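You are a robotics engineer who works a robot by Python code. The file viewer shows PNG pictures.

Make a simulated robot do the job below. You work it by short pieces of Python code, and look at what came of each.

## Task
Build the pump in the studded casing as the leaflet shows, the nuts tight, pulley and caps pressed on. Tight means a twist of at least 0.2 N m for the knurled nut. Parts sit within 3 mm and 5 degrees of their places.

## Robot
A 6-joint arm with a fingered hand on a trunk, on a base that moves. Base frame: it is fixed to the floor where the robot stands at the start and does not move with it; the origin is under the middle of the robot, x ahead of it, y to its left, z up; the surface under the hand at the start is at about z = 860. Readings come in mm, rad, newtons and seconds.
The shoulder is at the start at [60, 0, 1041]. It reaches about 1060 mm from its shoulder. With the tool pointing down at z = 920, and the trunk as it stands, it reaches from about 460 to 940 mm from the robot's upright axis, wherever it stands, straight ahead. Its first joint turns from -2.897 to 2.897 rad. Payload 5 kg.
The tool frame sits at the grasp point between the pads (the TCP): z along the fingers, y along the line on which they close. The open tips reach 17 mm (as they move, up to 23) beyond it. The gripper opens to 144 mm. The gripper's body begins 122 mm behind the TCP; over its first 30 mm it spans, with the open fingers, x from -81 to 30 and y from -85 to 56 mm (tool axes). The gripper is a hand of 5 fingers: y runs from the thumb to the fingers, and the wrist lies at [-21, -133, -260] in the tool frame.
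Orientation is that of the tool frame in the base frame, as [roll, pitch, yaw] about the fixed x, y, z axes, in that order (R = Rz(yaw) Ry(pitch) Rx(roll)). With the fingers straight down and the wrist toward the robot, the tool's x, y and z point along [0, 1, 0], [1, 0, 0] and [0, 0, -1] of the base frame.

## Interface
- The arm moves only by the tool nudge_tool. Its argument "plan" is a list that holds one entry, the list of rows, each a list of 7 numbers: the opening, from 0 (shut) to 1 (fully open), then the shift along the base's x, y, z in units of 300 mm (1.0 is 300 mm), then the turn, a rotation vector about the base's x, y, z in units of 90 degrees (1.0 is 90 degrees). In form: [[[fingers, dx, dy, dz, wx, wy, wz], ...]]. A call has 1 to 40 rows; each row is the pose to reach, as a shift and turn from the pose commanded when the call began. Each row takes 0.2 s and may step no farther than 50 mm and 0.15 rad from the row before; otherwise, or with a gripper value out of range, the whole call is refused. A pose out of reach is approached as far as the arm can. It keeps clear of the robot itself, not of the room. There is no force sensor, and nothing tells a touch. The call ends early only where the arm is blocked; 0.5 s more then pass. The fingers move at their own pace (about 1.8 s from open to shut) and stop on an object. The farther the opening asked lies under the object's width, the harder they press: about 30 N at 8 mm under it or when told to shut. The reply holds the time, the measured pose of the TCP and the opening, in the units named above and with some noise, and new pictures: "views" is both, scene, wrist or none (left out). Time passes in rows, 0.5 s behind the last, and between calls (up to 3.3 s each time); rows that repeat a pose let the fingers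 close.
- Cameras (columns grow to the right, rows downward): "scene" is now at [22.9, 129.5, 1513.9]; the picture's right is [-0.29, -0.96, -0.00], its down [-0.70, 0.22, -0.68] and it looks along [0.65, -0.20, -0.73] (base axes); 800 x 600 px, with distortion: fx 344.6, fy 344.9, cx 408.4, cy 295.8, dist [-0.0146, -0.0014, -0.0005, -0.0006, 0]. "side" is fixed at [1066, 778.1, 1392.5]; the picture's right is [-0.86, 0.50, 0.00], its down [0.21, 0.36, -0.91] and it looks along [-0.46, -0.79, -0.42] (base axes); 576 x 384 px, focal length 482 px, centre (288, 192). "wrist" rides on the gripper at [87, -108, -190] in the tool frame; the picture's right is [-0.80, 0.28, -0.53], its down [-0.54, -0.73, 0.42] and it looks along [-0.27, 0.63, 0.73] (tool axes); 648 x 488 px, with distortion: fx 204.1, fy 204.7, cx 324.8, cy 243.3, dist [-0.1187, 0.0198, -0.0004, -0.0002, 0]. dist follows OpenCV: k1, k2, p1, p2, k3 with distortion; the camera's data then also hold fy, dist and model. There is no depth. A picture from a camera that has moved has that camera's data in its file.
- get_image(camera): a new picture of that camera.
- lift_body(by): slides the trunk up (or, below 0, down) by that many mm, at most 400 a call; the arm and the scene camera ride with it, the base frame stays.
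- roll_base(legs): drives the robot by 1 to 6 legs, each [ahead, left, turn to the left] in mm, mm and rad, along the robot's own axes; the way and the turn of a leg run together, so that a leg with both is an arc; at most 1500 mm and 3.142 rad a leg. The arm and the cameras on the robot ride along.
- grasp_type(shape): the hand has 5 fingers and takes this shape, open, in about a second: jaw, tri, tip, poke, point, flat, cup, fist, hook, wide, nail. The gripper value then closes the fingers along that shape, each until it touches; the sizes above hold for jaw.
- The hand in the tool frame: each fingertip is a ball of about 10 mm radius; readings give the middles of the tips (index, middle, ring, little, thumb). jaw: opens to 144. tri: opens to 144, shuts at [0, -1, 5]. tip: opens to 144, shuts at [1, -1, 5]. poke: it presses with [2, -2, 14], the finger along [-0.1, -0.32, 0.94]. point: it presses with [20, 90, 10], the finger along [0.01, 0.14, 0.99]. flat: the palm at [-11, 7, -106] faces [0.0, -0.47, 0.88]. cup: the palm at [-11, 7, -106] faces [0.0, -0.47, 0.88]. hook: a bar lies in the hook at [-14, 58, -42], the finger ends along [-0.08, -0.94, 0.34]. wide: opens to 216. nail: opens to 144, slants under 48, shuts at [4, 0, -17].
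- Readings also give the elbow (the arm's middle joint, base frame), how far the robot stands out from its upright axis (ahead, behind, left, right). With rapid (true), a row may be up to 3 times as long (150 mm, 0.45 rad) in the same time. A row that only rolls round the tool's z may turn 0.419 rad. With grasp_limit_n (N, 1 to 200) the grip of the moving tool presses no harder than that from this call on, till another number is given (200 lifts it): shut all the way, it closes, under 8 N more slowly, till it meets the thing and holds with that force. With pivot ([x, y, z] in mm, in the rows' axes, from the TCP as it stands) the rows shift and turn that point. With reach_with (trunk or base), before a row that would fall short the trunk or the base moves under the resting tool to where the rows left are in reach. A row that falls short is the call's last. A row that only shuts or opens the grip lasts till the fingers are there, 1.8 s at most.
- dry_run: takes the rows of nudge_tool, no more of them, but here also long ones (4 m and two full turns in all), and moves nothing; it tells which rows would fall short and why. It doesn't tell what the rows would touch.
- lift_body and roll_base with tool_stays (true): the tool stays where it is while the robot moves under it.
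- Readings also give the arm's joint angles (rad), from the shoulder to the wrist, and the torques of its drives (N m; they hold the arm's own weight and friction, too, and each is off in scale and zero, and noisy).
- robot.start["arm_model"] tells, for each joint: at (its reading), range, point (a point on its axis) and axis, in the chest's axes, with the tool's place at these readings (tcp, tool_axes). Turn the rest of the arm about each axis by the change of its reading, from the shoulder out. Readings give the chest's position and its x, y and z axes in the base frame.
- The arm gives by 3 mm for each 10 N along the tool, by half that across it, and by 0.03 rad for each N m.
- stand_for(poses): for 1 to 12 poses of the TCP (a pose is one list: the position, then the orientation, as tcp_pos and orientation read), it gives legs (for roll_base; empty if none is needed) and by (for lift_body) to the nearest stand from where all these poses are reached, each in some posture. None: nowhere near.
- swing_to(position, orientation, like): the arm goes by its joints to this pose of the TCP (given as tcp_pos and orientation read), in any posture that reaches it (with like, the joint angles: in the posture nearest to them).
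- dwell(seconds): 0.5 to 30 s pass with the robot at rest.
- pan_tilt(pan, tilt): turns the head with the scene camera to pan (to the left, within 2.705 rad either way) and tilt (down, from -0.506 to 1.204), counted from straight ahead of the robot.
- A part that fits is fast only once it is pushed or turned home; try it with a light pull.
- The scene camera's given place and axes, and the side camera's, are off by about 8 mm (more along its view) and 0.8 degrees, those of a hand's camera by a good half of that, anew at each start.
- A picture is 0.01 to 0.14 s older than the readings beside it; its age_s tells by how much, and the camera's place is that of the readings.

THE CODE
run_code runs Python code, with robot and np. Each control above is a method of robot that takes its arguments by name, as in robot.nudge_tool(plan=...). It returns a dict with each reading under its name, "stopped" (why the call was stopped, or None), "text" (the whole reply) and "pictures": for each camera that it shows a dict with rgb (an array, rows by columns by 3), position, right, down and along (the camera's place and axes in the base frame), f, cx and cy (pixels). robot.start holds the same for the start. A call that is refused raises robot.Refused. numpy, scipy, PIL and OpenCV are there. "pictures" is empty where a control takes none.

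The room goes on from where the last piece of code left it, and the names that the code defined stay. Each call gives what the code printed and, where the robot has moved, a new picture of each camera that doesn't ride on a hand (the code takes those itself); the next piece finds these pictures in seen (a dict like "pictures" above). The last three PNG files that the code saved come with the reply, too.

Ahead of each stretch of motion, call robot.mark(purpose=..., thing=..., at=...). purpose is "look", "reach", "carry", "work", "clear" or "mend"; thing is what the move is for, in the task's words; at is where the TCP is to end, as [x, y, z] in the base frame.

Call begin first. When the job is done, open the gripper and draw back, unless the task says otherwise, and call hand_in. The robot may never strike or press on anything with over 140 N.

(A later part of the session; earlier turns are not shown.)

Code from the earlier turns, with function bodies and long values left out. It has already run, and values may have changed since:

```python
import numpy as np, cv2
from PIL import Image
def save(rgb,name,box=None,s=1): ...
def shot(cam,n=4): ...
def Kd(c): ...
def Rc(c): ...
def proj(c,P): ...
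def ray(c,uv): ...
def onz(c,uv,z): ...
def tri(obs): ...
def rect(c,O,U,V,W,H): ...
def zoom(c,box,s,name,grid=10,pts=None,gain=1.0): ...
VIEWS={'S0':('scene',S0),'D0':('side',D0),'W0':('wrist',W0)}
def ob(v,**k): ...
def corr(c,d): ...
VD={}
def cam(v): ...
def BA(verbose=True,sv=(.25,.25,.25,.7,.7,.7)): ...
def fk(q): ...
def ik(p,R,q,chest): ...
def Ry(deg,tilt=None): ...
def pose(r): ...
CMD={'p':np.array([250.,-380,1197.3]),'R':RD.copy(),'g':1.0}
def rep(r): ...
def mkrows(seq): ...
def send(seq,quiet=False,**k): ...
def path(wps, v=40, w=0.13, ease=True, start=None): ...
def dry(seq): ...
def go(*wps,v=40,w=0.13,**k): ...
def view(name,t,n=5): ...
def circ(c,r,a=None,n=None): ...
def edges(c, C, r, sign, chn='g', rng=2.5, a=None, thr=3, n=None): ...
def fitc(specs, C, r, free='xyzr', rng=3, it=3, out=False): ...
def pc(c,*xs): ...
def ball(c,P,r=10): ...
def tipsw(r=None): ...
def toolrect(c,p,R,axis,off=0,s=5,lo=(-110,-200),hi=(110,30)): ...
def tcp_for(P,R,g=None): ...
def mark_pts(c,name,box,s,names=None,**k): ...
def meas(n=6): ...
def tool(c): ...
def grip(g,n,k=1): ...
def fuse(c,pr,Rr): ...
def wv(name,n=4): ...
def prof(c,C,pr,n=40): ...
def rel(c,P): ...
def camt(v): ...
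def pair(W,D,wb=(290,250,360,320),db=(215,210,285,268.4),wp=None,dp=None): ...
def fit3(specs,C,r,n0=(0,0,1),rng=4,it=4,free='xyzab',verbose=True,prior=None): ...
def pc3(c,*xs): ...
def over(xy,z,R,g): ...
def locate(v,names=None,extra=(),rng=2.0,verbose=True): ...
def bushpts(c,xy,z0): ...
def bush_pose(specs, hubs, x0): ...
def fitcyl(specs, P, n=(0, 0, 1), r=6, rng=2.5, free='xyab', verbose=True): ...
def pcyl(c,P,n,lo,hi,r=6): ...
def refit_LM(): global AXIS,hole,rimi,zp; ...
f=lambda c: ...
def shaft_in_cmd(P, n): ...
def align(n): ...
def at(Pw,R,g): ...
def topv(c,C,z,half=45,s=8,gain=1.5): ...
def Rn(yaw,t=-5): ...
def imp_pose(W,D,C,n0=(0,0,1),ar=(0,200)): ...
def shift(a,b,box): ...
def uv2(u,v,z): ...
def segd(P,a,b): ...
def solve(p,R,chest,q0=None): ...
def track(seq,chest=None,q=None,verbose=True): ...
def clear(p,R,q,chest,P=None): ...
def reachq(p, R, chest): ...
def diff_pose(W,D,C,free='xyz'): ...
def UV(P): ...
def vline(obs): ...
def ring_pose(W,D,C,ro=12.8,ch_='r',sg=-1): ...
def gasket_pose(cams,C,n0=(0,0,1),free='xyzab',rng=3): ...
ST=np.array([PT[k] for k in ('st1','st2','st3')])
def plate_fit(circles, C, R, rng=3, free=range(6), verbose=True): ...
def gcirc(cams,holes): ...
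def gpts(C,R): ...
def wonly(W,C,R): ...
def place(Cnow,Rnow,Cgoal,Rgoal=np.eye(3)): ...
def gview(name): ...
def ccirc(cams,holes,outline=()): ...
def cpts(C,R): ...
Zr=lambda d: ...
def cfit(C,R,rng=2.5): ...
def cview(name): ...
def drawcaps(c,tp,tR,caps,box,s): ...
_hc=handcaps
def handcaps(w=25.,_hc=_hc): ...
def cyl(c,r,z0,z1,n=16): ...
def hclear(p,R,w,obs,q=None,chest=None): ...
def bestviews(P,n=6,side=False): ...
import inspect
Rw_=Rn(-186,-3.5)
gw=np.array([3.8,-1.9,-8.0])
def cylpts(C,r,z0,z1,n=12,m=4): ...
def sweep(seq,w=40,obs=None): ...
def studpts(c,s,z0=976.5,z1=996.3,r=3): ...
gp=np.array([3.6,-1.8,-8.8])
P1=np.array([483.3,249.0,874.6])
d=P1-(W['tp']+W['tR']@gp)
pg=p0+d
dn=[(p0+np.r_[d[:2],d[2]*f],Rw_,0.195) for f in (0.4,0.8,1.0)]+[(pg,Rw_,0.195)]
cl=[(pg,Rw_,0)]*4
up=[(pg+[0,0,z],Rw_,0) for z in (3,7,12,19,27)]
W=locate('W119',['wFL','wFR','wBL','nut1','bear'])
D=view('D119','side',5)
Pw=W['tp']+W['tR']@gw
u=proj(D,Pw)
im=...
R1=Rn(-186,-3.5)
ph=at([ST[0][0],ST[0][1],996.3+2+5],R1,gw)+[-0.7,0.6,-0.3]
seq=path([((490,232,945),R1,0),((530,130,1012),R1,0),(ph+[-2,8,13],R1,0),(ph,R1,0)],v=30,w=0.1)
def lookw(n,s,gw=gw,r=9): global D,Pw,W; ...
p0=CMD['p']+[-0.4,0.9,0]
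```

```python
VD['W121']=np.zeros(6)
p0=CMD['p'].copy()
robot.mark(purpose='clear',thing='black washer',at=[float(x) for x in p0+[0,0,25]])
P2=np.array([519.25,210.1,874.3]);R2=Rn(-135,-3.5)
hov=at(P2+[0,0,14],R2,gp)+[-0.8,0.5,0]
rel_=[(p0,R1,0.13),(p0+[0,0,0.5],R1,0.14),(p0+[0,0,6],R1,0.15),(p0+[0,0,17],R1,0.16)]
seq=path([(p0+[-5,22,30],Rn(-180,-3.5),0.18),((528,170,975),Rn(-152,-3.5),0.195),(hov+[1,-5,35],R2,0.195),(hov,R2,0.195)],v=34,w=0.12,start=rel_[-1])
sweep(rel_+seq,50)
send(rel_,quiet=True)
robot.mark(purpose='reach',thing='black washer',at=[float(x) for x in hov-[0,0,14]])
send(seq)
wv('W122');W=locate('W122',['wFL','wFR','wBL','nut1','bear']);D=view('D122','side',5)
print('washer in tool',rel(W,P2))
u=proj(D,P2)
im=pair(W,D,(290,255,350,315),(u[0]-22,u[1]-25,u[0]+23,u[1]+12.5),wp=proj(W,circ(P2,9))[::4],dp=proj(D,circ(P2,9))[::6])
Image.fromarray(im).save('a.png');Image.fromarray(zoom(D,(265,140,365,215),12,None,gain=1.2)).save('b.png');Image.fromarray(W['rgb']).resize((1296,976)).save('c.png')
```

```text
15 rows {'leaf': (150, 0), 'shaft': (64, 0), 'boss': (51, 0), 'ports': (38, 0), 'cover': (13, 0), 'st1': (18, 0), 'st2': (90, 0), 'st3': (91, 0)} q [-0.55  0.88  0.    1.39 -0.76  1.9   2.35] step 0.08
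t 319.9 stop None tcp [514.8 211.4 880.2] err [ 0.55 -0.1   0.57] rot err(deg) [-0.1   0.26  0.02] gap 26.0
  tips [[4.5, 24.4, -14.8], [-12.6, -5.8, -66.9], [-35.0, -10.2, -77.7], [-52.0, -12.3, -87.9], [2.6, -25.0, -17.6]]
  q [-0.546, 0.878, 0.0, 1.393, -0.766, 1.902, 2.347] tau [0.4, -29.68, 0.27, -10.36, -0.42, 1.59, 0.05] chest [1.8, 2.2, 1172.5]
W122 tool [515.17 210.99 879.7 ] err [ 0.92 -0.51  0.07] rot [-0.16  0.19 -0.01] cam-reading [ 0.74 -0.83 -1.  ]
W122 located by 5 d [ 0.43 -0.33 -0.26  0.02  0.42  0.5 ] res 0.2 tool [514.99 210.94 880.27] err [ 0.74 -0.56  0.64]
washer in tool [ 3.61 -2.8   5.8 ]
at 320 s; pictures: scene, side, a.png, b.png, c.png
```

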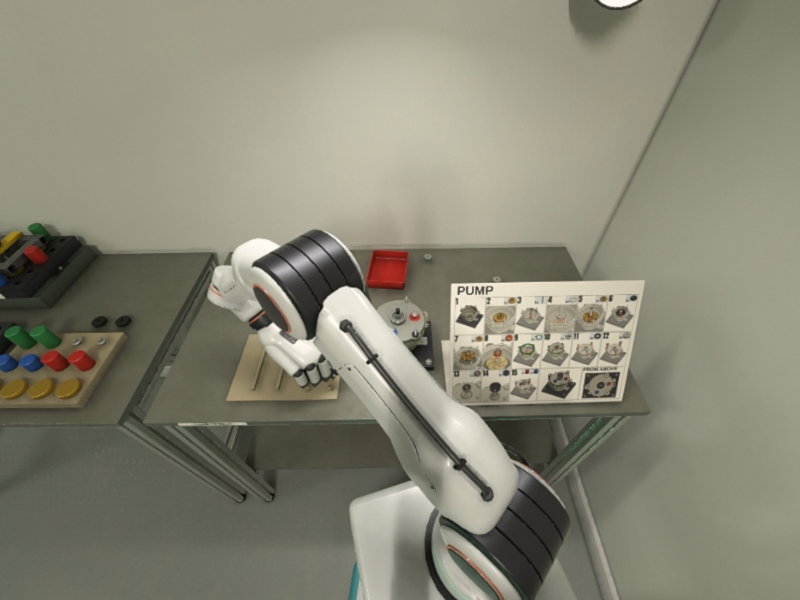

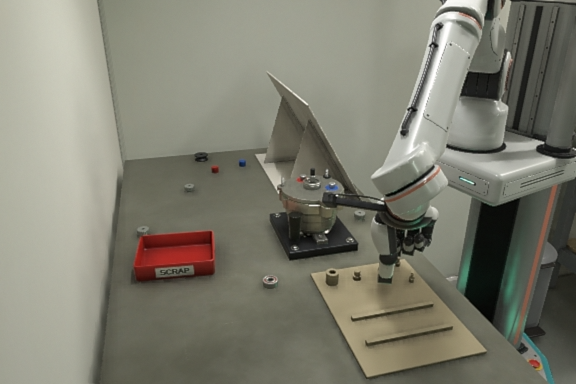

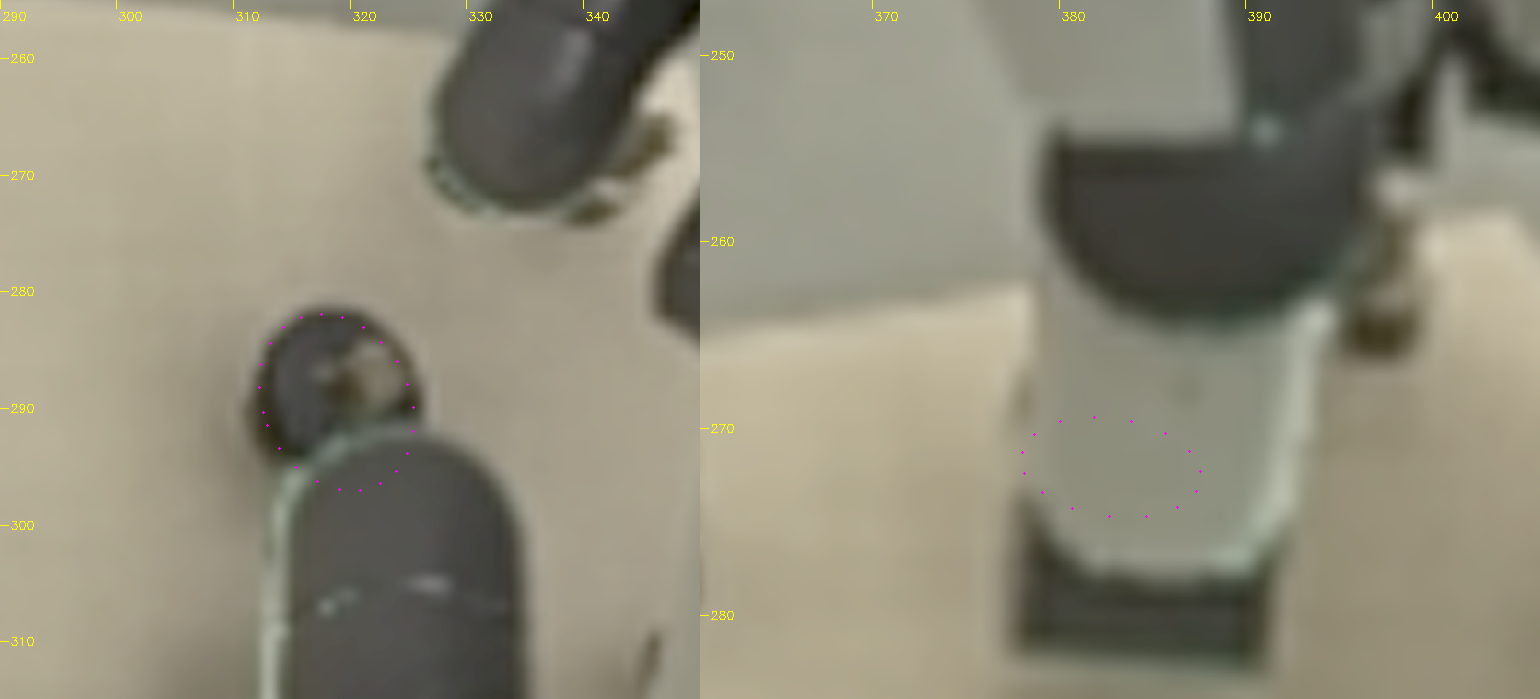

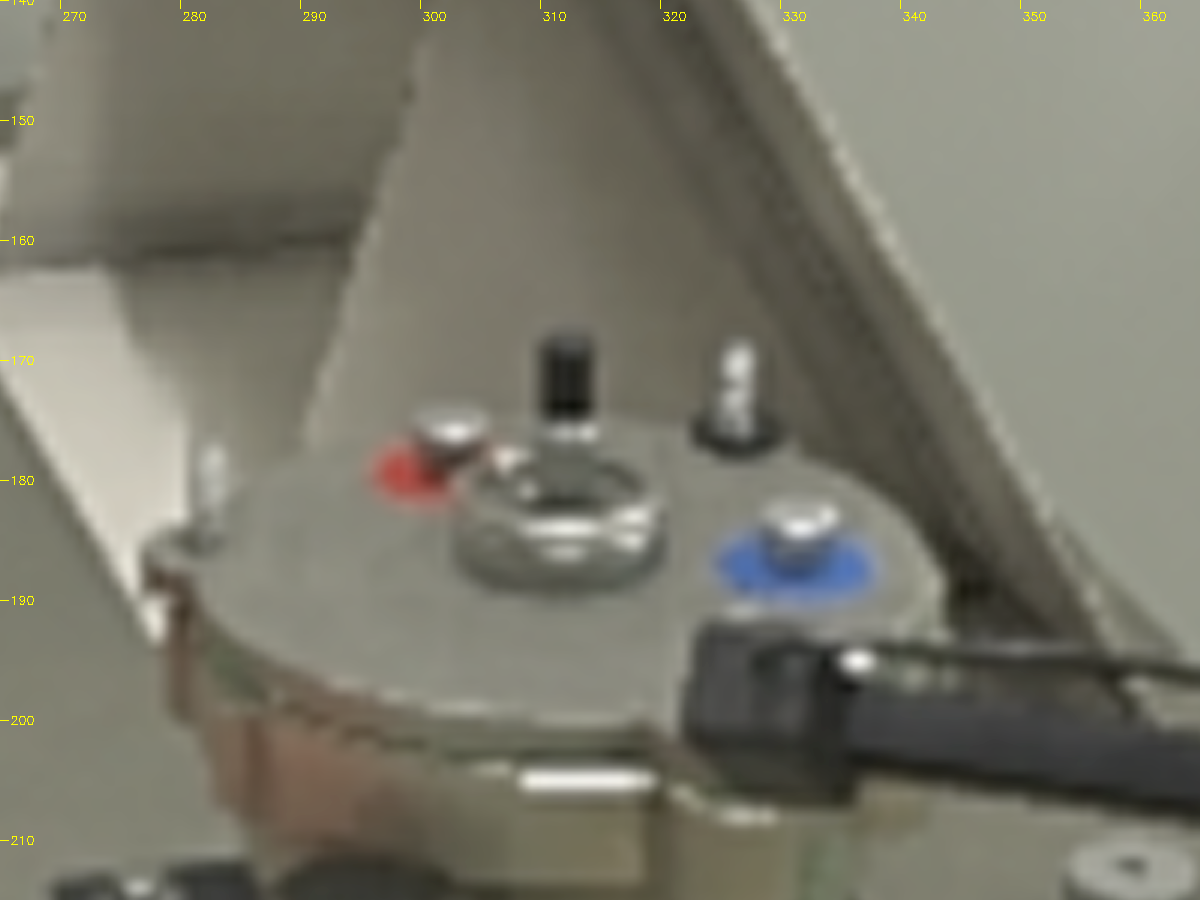

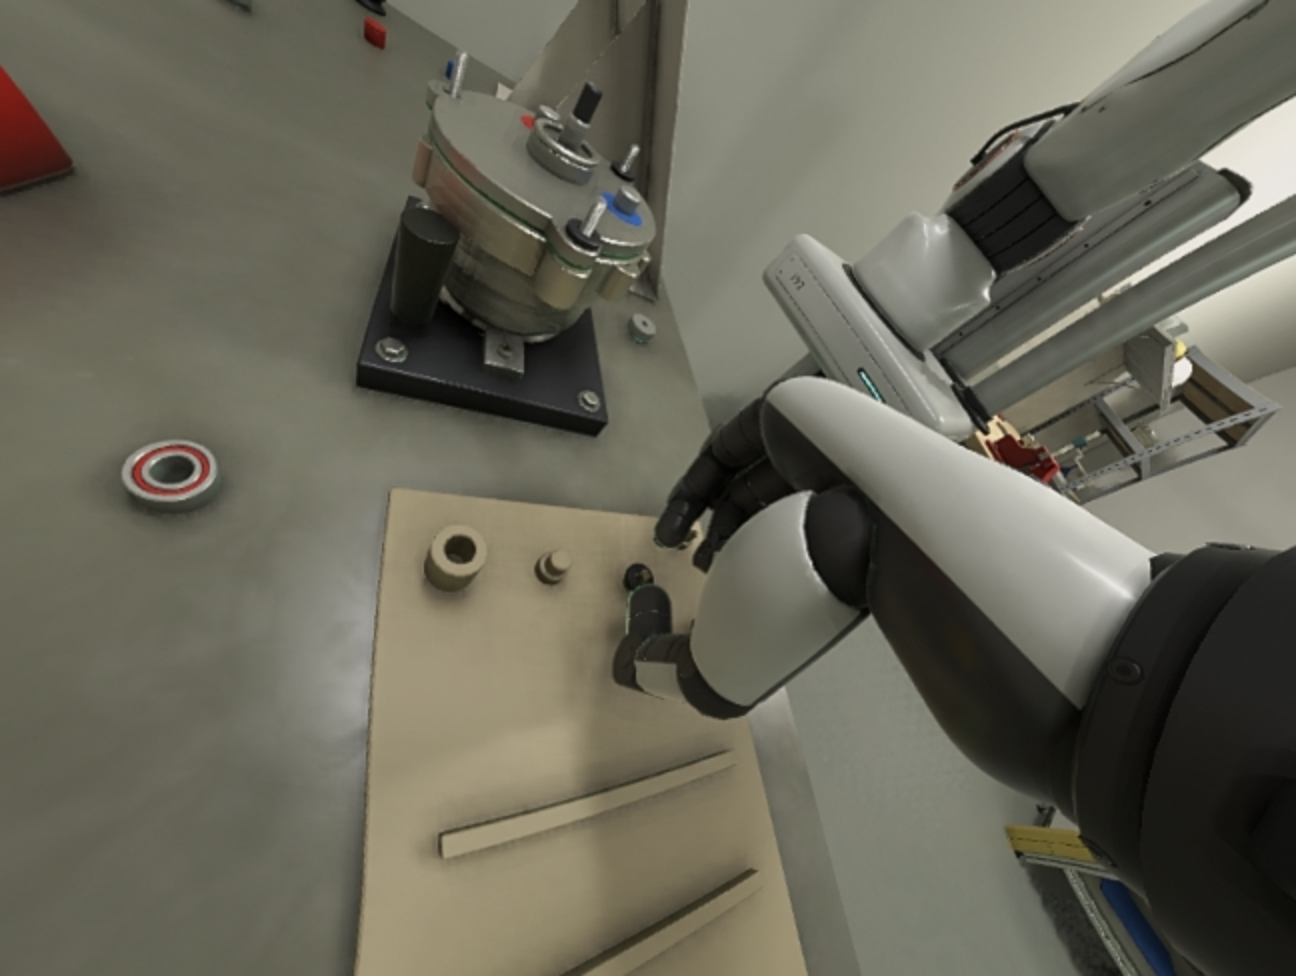

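```python
x=fitc([(W,1,'g',(0,360))],np.r_[P2[:2],874.6],9.1,free='xy',rng=1.5)
P2=onz(W,proj(W,P2)+[0.25,-0.3],874.6);print(P2)
d=P2-(W['tp']+W['tR']@gp);print(d)
p0=CMD['p'].copy();pg=p0+d
dn=[(p0+np.r_[d[:2],d[2]*f],R2,0.195) for f in (0.4,0.8,1.0)]+[(pg,R2,0.195)]
cl=[(pg,R2,0)]*4
up=[(pg+[0,0,z],R2,0) for z in (3,7,12,19,27)]
send(dn+cl,grasp_limit_n=6)
robot.mark(purpose='carry',thing='black washer',at=[590.,-38.,982.])
send(up)
W=wv('W123');D=view('D123','side',5)
Pw=W['tp']+W['tR']@gw;u=proj(D,Pw)
im=pair(W,D,(305,265,345,305),(u[0]-14,u[1]-12,u[0]+14,u[1]+12),wp=np.vstack([proj(W,circ(Pw,9)),proj(W,circ(Pw,4.25))])[::4],dp=proj(D,circ(Pw,9))[::6])
Image.fromarray(im).save('a.png')
```

```text
circle [517.97 209.63 874.6    9.1 ] n [57] res 0.19
[518.98 209.9  874.6 ]
[ -0.24  -0.16 -14.33]
t 322.6 stop None tcp [515.4 209.5 866.6] err [ 1.38 -1.83  1.3 ] rot err(deg) [-0.1   0.1  -0.21] gap 7.7
  tips [[4.7, 12.7, -14.8], [-11.6, -4.8, -79.4], [-34.8, -8.5, -90.1], [-51.7, -8.8, -98.9], [3.7, -18.0, -17.3]]
  q [-0.545, 0.901, 0.0, 1.389, -0.752, 1.874, 2.365] tau [0.18, -28.77, -0.12, -10.7, -0.6, 0.81, -0.01] chest [1.5, 2.1, 1172.5]
t 324.0 stop None tcp [514.4 211.6 893.6] err [0.38 0.27 1.3 ] rot err(deg) [ 0.06  0.1  -0.09] gap 7.2
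  tips [[4.7, 12.7, -14.8], [-11.8, -2.6, -83.9], [-36.5, -7.1, -92.8], [-52.2, -6.7, -100.1], [4.2, -17.8, -16.8]]
  q [-0.545, 0.855, 0.0, 1.395, -0.778, 1.927, 2.332] tau [-0.11, -29.13, -0.2, -10.85, -0.56, 1.71, 0.0] chest [1.8, 2.2, 1172.4]
W123 tool [515.57 211.27 893.46] err [ 1.55 -0.06  1.17] rot [ 0.06  0.05 -0.09] cam-reading [ 2.35 -0.66 -0.27]
at 324 s; pictures: scene, side, a.png
```

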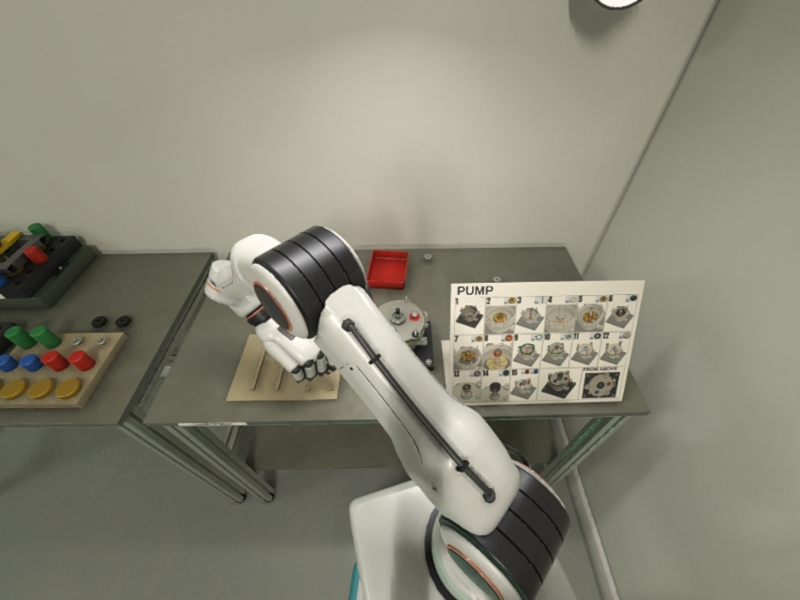

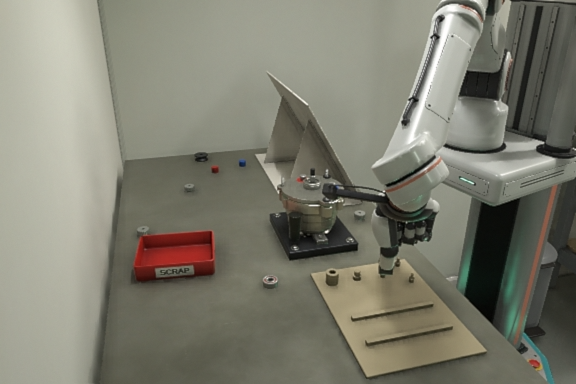

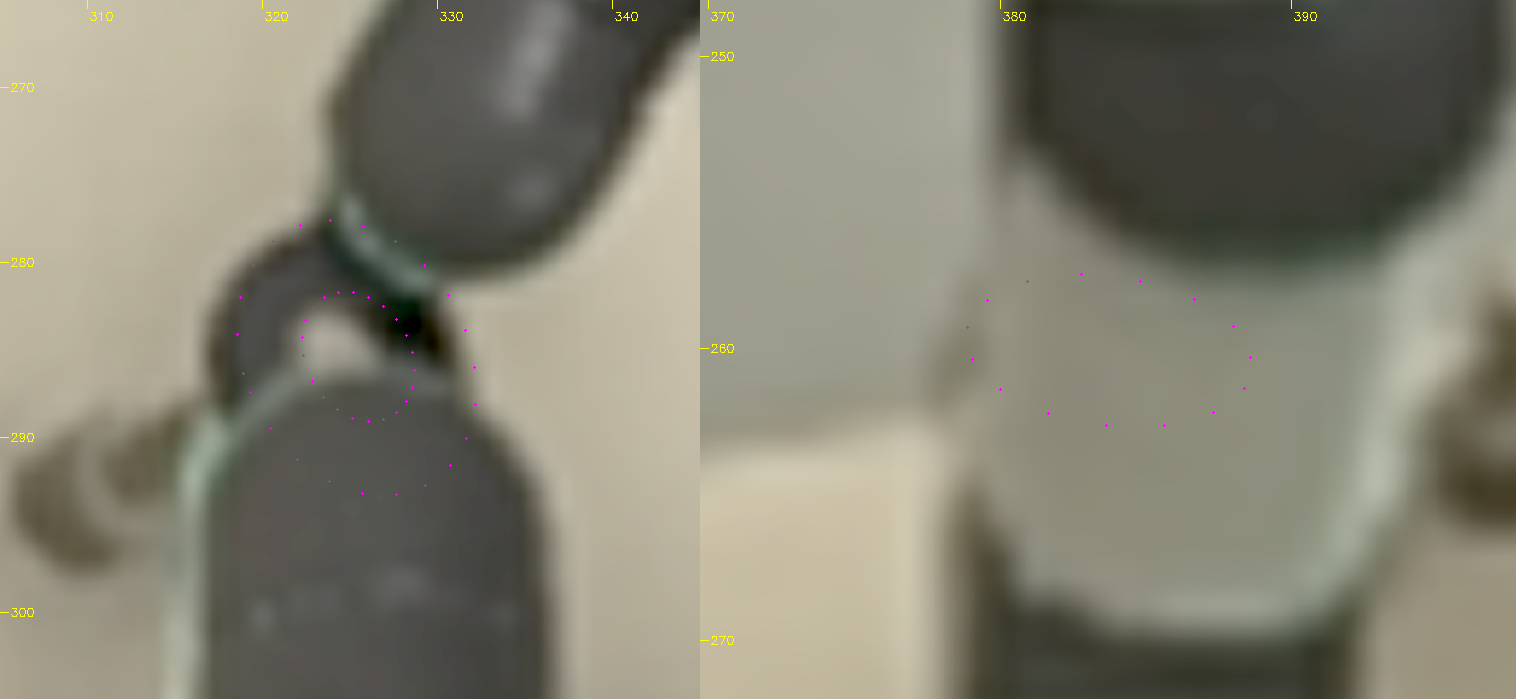

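```python
def intool(W,uv,zt):
    v=ray(W,uv);vt=W['tR'].T@v;o=rel(W,W['position']);return o+vt*(zt-o[2])/vt[2]
gw3=intool(W,(324.4,285.3),-7.8);print(gw3)
ph=at([ST[1][0],ST[1][1],996.3+2+5],R2,gw3)+[-0.7,0.9,-0.3]
seq=path([((525,200,945),R2,0),((590,110,1018),R2,0),(ph+[8,25,22],R2,0),(ph+[0.5,2,9],R2,0),(ph,R2,0)],v=30,w=0.1)
sweep(seq);print(ph)
```

```text
[ 4.97 -2.46 -7.8 ]
14 rows {'leaf': (63, 12), 'shaft': (19, 9), 'boss': (38, 13), 'ports': (29, 13), 'cover': (24, 13), 'st1': (33, 7), 'st2': (18, 13), 'st3': (70, 13)} q [-0.13  0.67  0.    1.44 -1.06  1.98  1.94] step 0.08
[588.39 -36.26 995.36]
at 324 s; pictures: none, as the robot has not moved
```

```python
send(seq,grasp_limit_n=6)
lookw(124,ST[1],gw3)
```

```text
t 327.2 stop None tcp [589.1 -37.4 996.6] err [ 0.71 -1.14  1.24] rot err(deg) [ 0.1   0.14 -0.09] gap 7.3
  tips [[4.7, 12.7, -14.8], [-11.8, -2.6, -83.9], [-36.1, -5.9, -92.8], [-52.2, -6.7, -100.1], [3.3, -17.7, -17.9]]
  q [-0.133, 0.674, 0.0, 1.433, -1.061, 1.991, 1.932] tau [-0.8, -28.4, -0.15, -12.24, -1.43, 0.81, 0.07] chest [3.3, 1.0, 1171.2]
W124 tool [589.75 -37.79 995.54] err [ 1.36 -1.53  0.18] rot [ 0.08  0.16 -0.06] cam-reading [ 1.3  -0.79 -2.12]
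W124 located by 2 d [ 0.01  1.39  0.84  0.05 -0.07 -0.15] res 0.1 tool [589.34 -36.82 994.31] err [ 0.95 -0.55 -1.05]
part [ 594.95  -38.27 1001.93] stud [594.68 -38.6  996.28]
at 327 s; pictures: scene, side, a.png, b.png
```

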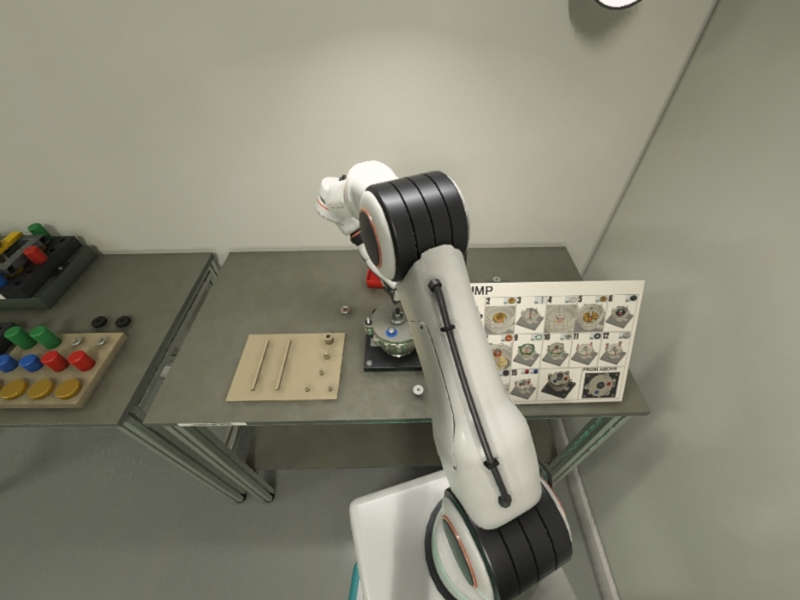

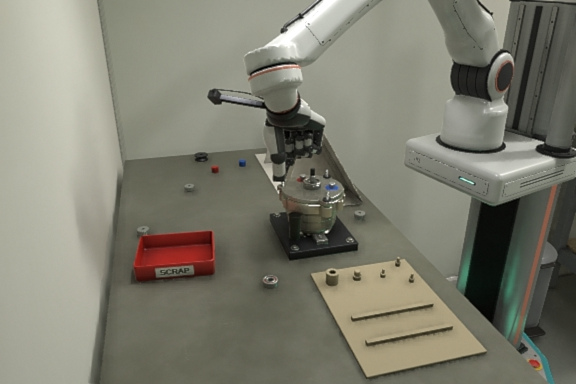

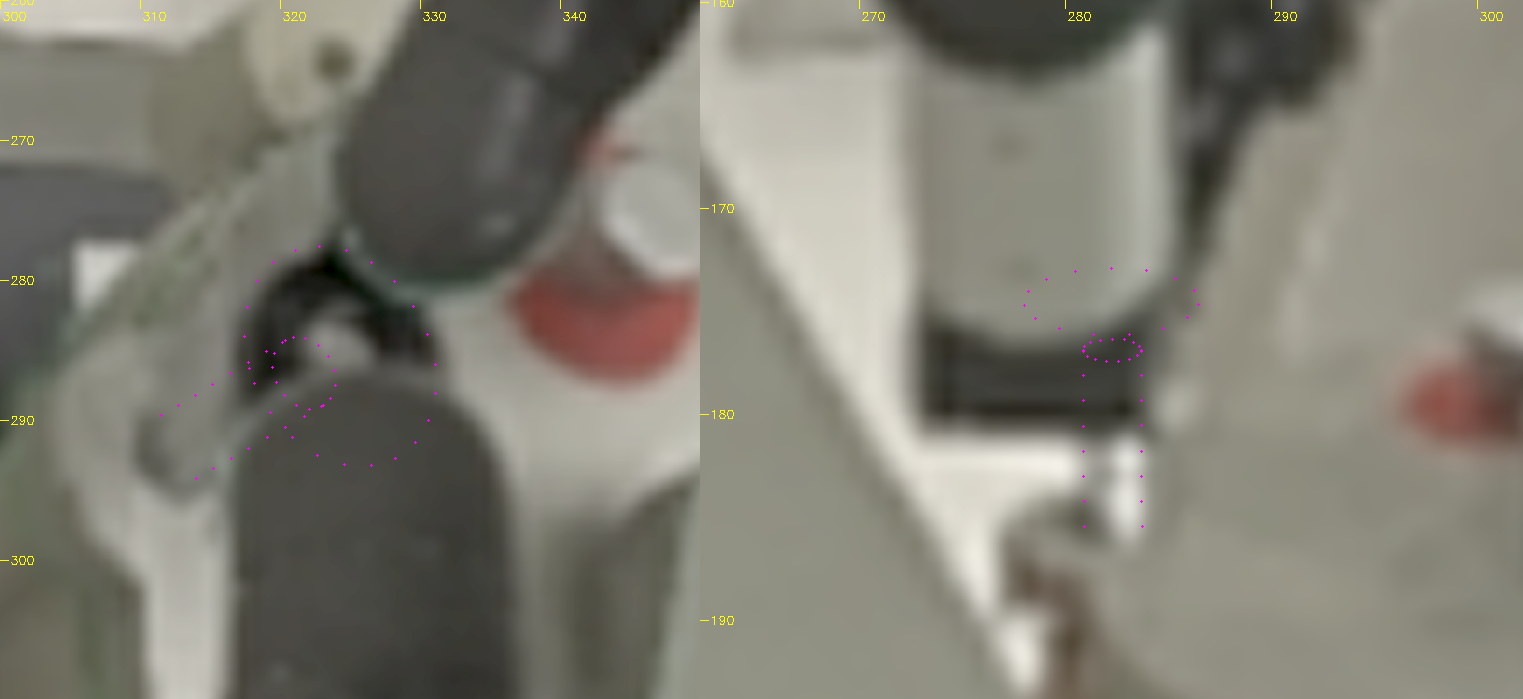

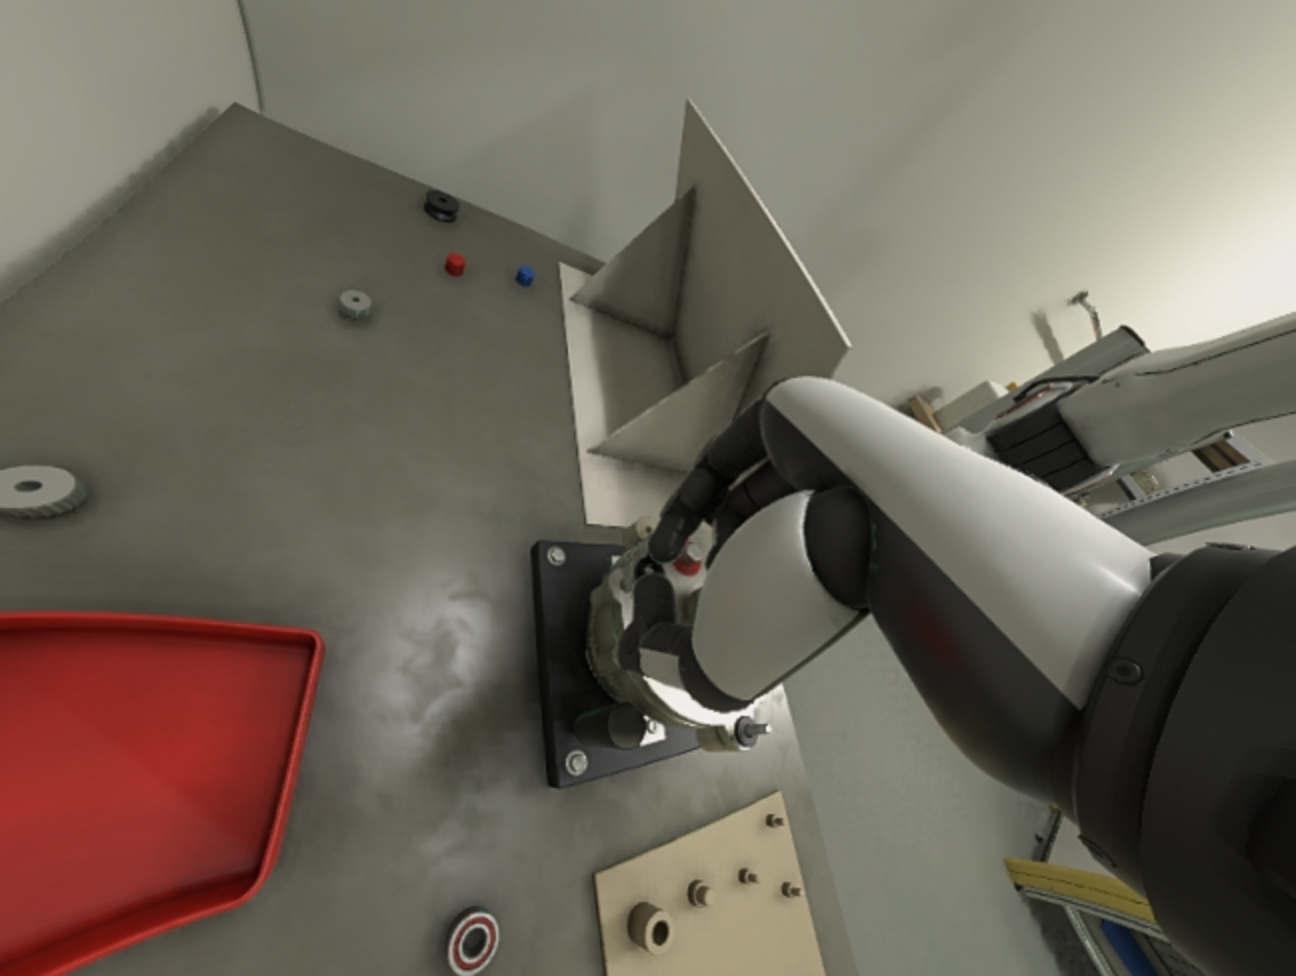

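```python
p0=CMD['p']+[-0.4,0.1,0]
send([(p0-[0,0,dz],R2,0) for dz in (2,4.5,6.5,9,12,14.5)])
lookw(125,ST[1],gw3)
```

```text
t 328.6 stop None tcp [590.5 -38.8 980.9] err [ 2.51 -2.64  0.04] rot err(deg) [ 0.02  0.06 -0.03] gap 7.3
  tips [[4.7, 12.7, -14.8], [-11.8, -2.6, -83.9], [-36.1, -5.9, -92.8], [-52.2, -6.7, -100.1], [3.3, -17.7, -17.9]]
  q [-0.131, 0.691, 0.0, 1.44, -1.045, 1.958, 1.96] tau [-0.16, -28.74, 0.09, -12.45, -1.37, 1.03, -0.03] chest [3.2, 0.9, 1171.2]
W125 tool [590.41 -38.12 981.4 ] err [ 2.42 -1.96  0.54] rot [-0.01  0.12 -0.02] cam-reading [-0.17  1.36  1.  ]
W125 located by 1 d [ 0.52 -0.1   0.1   0.08  0.08 -0.04] res 0.1 tool [589.95 -38.03 981.67] err [ 1.96 -1.87  0.81]
part [595.55 -39.47 989.29] stud [594.68 -38.6  996.28]
at 329 s; pictures: scene, side, a.png, b.png
```

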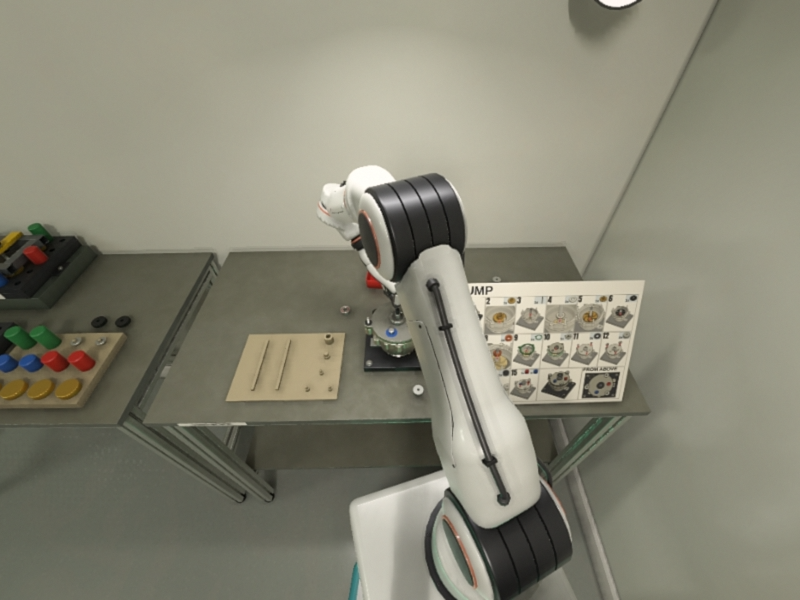

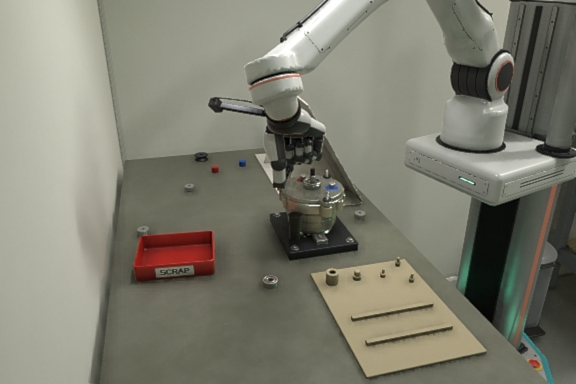

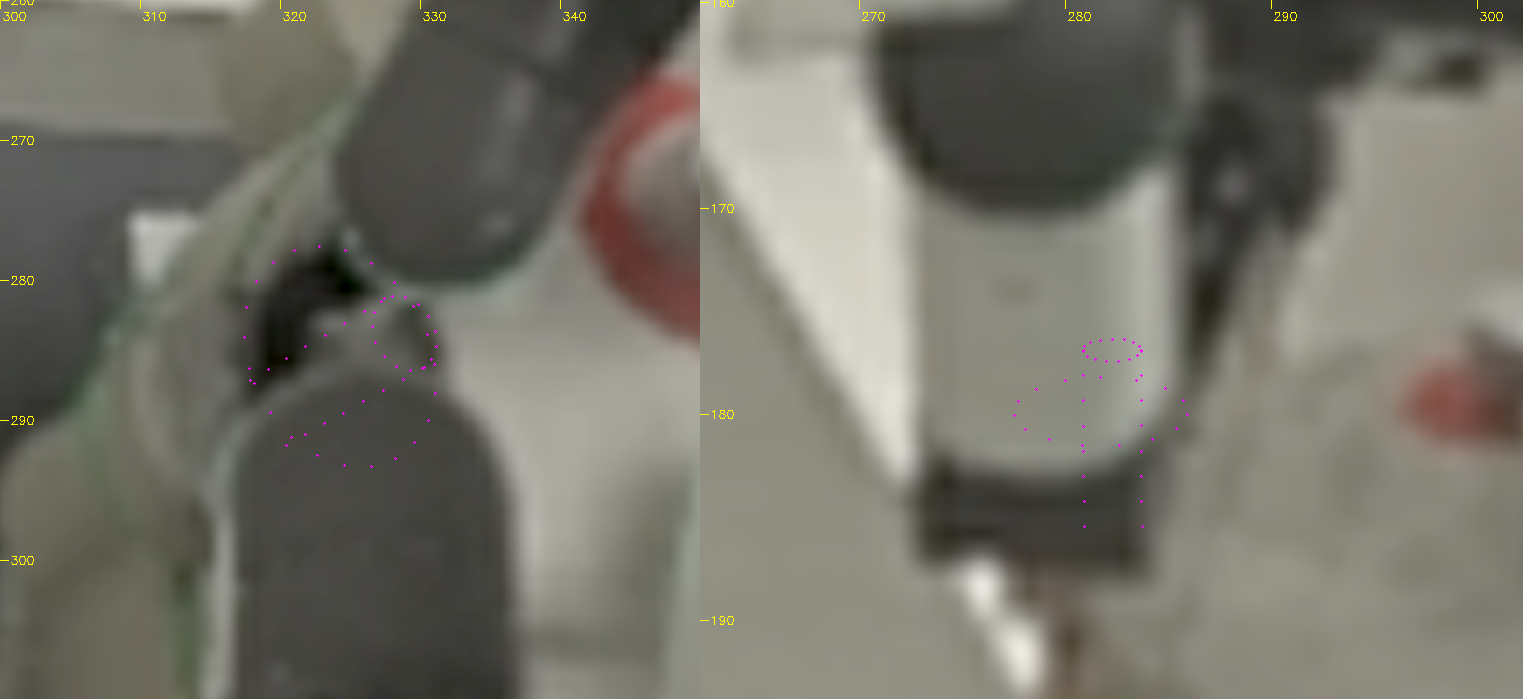

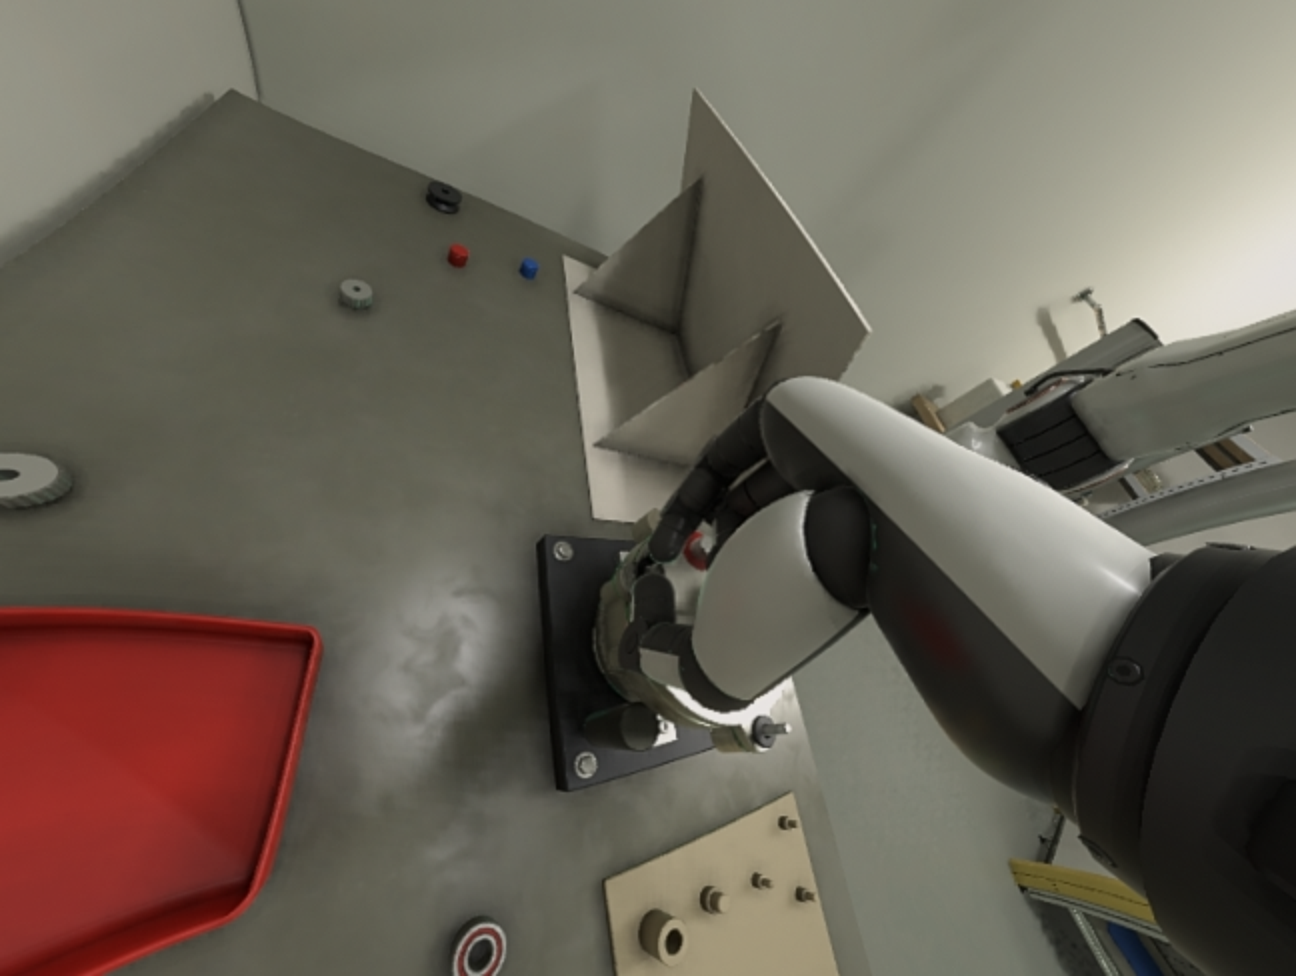

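```python
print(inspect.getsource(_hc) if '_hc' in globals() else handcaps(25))
ks=[k for k in VIEWS if k[0]=='D']
ims=[]
for k in ks[:60]:
    wk='W'+k[1:]
    if wk not in VIEWS: continue
    w=cam(wk);c=cam(k);u=proj(c,w['tp']+[0,0,40])
    im=zoom(c,(u[0]-45,u[1]-45,u[0]+45,u[1]+45),2.2,None,grid=0,gain=1.3)[:197,:197].copy();cv2.putText(im,k,(2,14),0,0.5,(255,255,0),1);ims.append(im)
while len(ims)%8: ims.append(np.zeros_like(ims[0]))
Image.fromarray(np.vstack([np.hstack(ims[i:i+8]) for i in range(0,len(ims),8)])).save('a.png')
N1=np.array([400.3,-10.6,873.6]);N2=np.array([863.1,-193.7,873.6]);N3=np.array([692,-368.2,873.6])
ims=[]
for P in (N1,N2,N3):
    bv=bestviews(P);print(bv[:6],sorted(bv,key=lambda t:t[1]/t[0]**1.0)[:4])
    for s,el,k in bv[:2]+sorted(bv,key=lambda t:t[1]/t[0])[:2]:
        c=cam(k);d=P-c['position'];n=np.cross(d,[0,0,1]);n/=np.linalg.norm(n);up=np.cross(n,d);up/=np.linalg.norm(up)
        im=rect(c,P-[0,0,6]-n*20+up*20,n*40,-up*40,360,360);im=np.ascontiguousarray(im);cv2.putText(im,'%s el%d'%(k,el),(2,14),0,0.5,(255,255,0),1);ims.append(im)
Image.fromarray(np.vstack([np.hstack(ims[i:i+4]) for i in range(0,12,4)])).save('b.png')
```

```text
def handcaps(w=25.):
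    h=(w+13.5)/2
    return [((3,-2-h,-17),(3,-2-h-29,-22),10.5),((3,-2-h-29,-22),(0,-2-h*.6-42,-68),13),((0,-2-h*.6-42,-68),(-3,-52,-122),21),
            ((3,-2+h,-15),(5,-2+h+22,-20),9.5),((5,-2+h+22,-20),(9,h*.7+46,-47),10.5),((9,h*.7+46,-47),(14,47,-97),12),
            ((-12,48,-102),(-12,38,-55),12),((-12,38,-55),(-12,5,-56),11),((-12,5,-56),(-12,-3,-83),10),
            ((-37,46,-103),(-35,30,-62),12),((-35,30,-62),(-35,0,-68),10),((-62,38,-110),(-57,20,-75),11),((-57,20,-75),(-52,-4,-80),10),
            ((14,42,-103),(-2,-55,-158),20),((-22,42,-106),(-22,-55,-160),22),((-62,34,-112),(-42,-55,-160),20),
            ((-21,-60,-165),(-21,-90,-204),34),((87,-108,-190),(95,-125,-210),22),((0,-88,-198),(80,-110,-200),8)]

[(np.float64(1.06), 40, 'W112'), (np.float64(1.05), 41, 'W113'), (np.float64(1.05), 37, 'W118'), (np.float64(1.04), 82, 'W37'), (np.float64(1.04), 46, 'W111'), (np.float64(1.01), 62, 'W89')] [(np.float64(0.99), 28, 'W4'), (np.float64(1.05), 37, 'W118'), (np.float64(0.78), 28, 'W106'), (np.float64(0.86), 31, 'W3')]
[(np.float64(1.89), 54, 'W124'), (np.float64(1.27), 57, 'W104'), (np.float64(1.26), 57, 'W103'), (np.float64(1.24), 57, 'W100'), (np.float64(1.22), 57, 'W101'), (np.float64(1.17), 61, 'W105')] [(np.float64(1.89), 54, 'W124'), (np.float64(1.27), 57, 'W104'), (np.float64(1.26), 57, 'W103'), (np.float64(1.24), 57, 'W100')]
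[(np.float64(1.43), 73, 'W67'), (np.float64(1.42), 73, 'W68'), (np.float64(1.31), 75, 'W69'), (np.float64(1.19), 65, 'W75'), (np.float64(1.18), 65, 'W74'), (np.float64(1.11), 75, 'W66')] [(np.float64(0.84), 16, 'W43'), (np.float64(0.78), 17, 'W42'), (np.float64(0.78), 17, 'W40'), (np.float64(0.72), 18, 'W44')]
at 329 s; pictures: a.png, b.png
```

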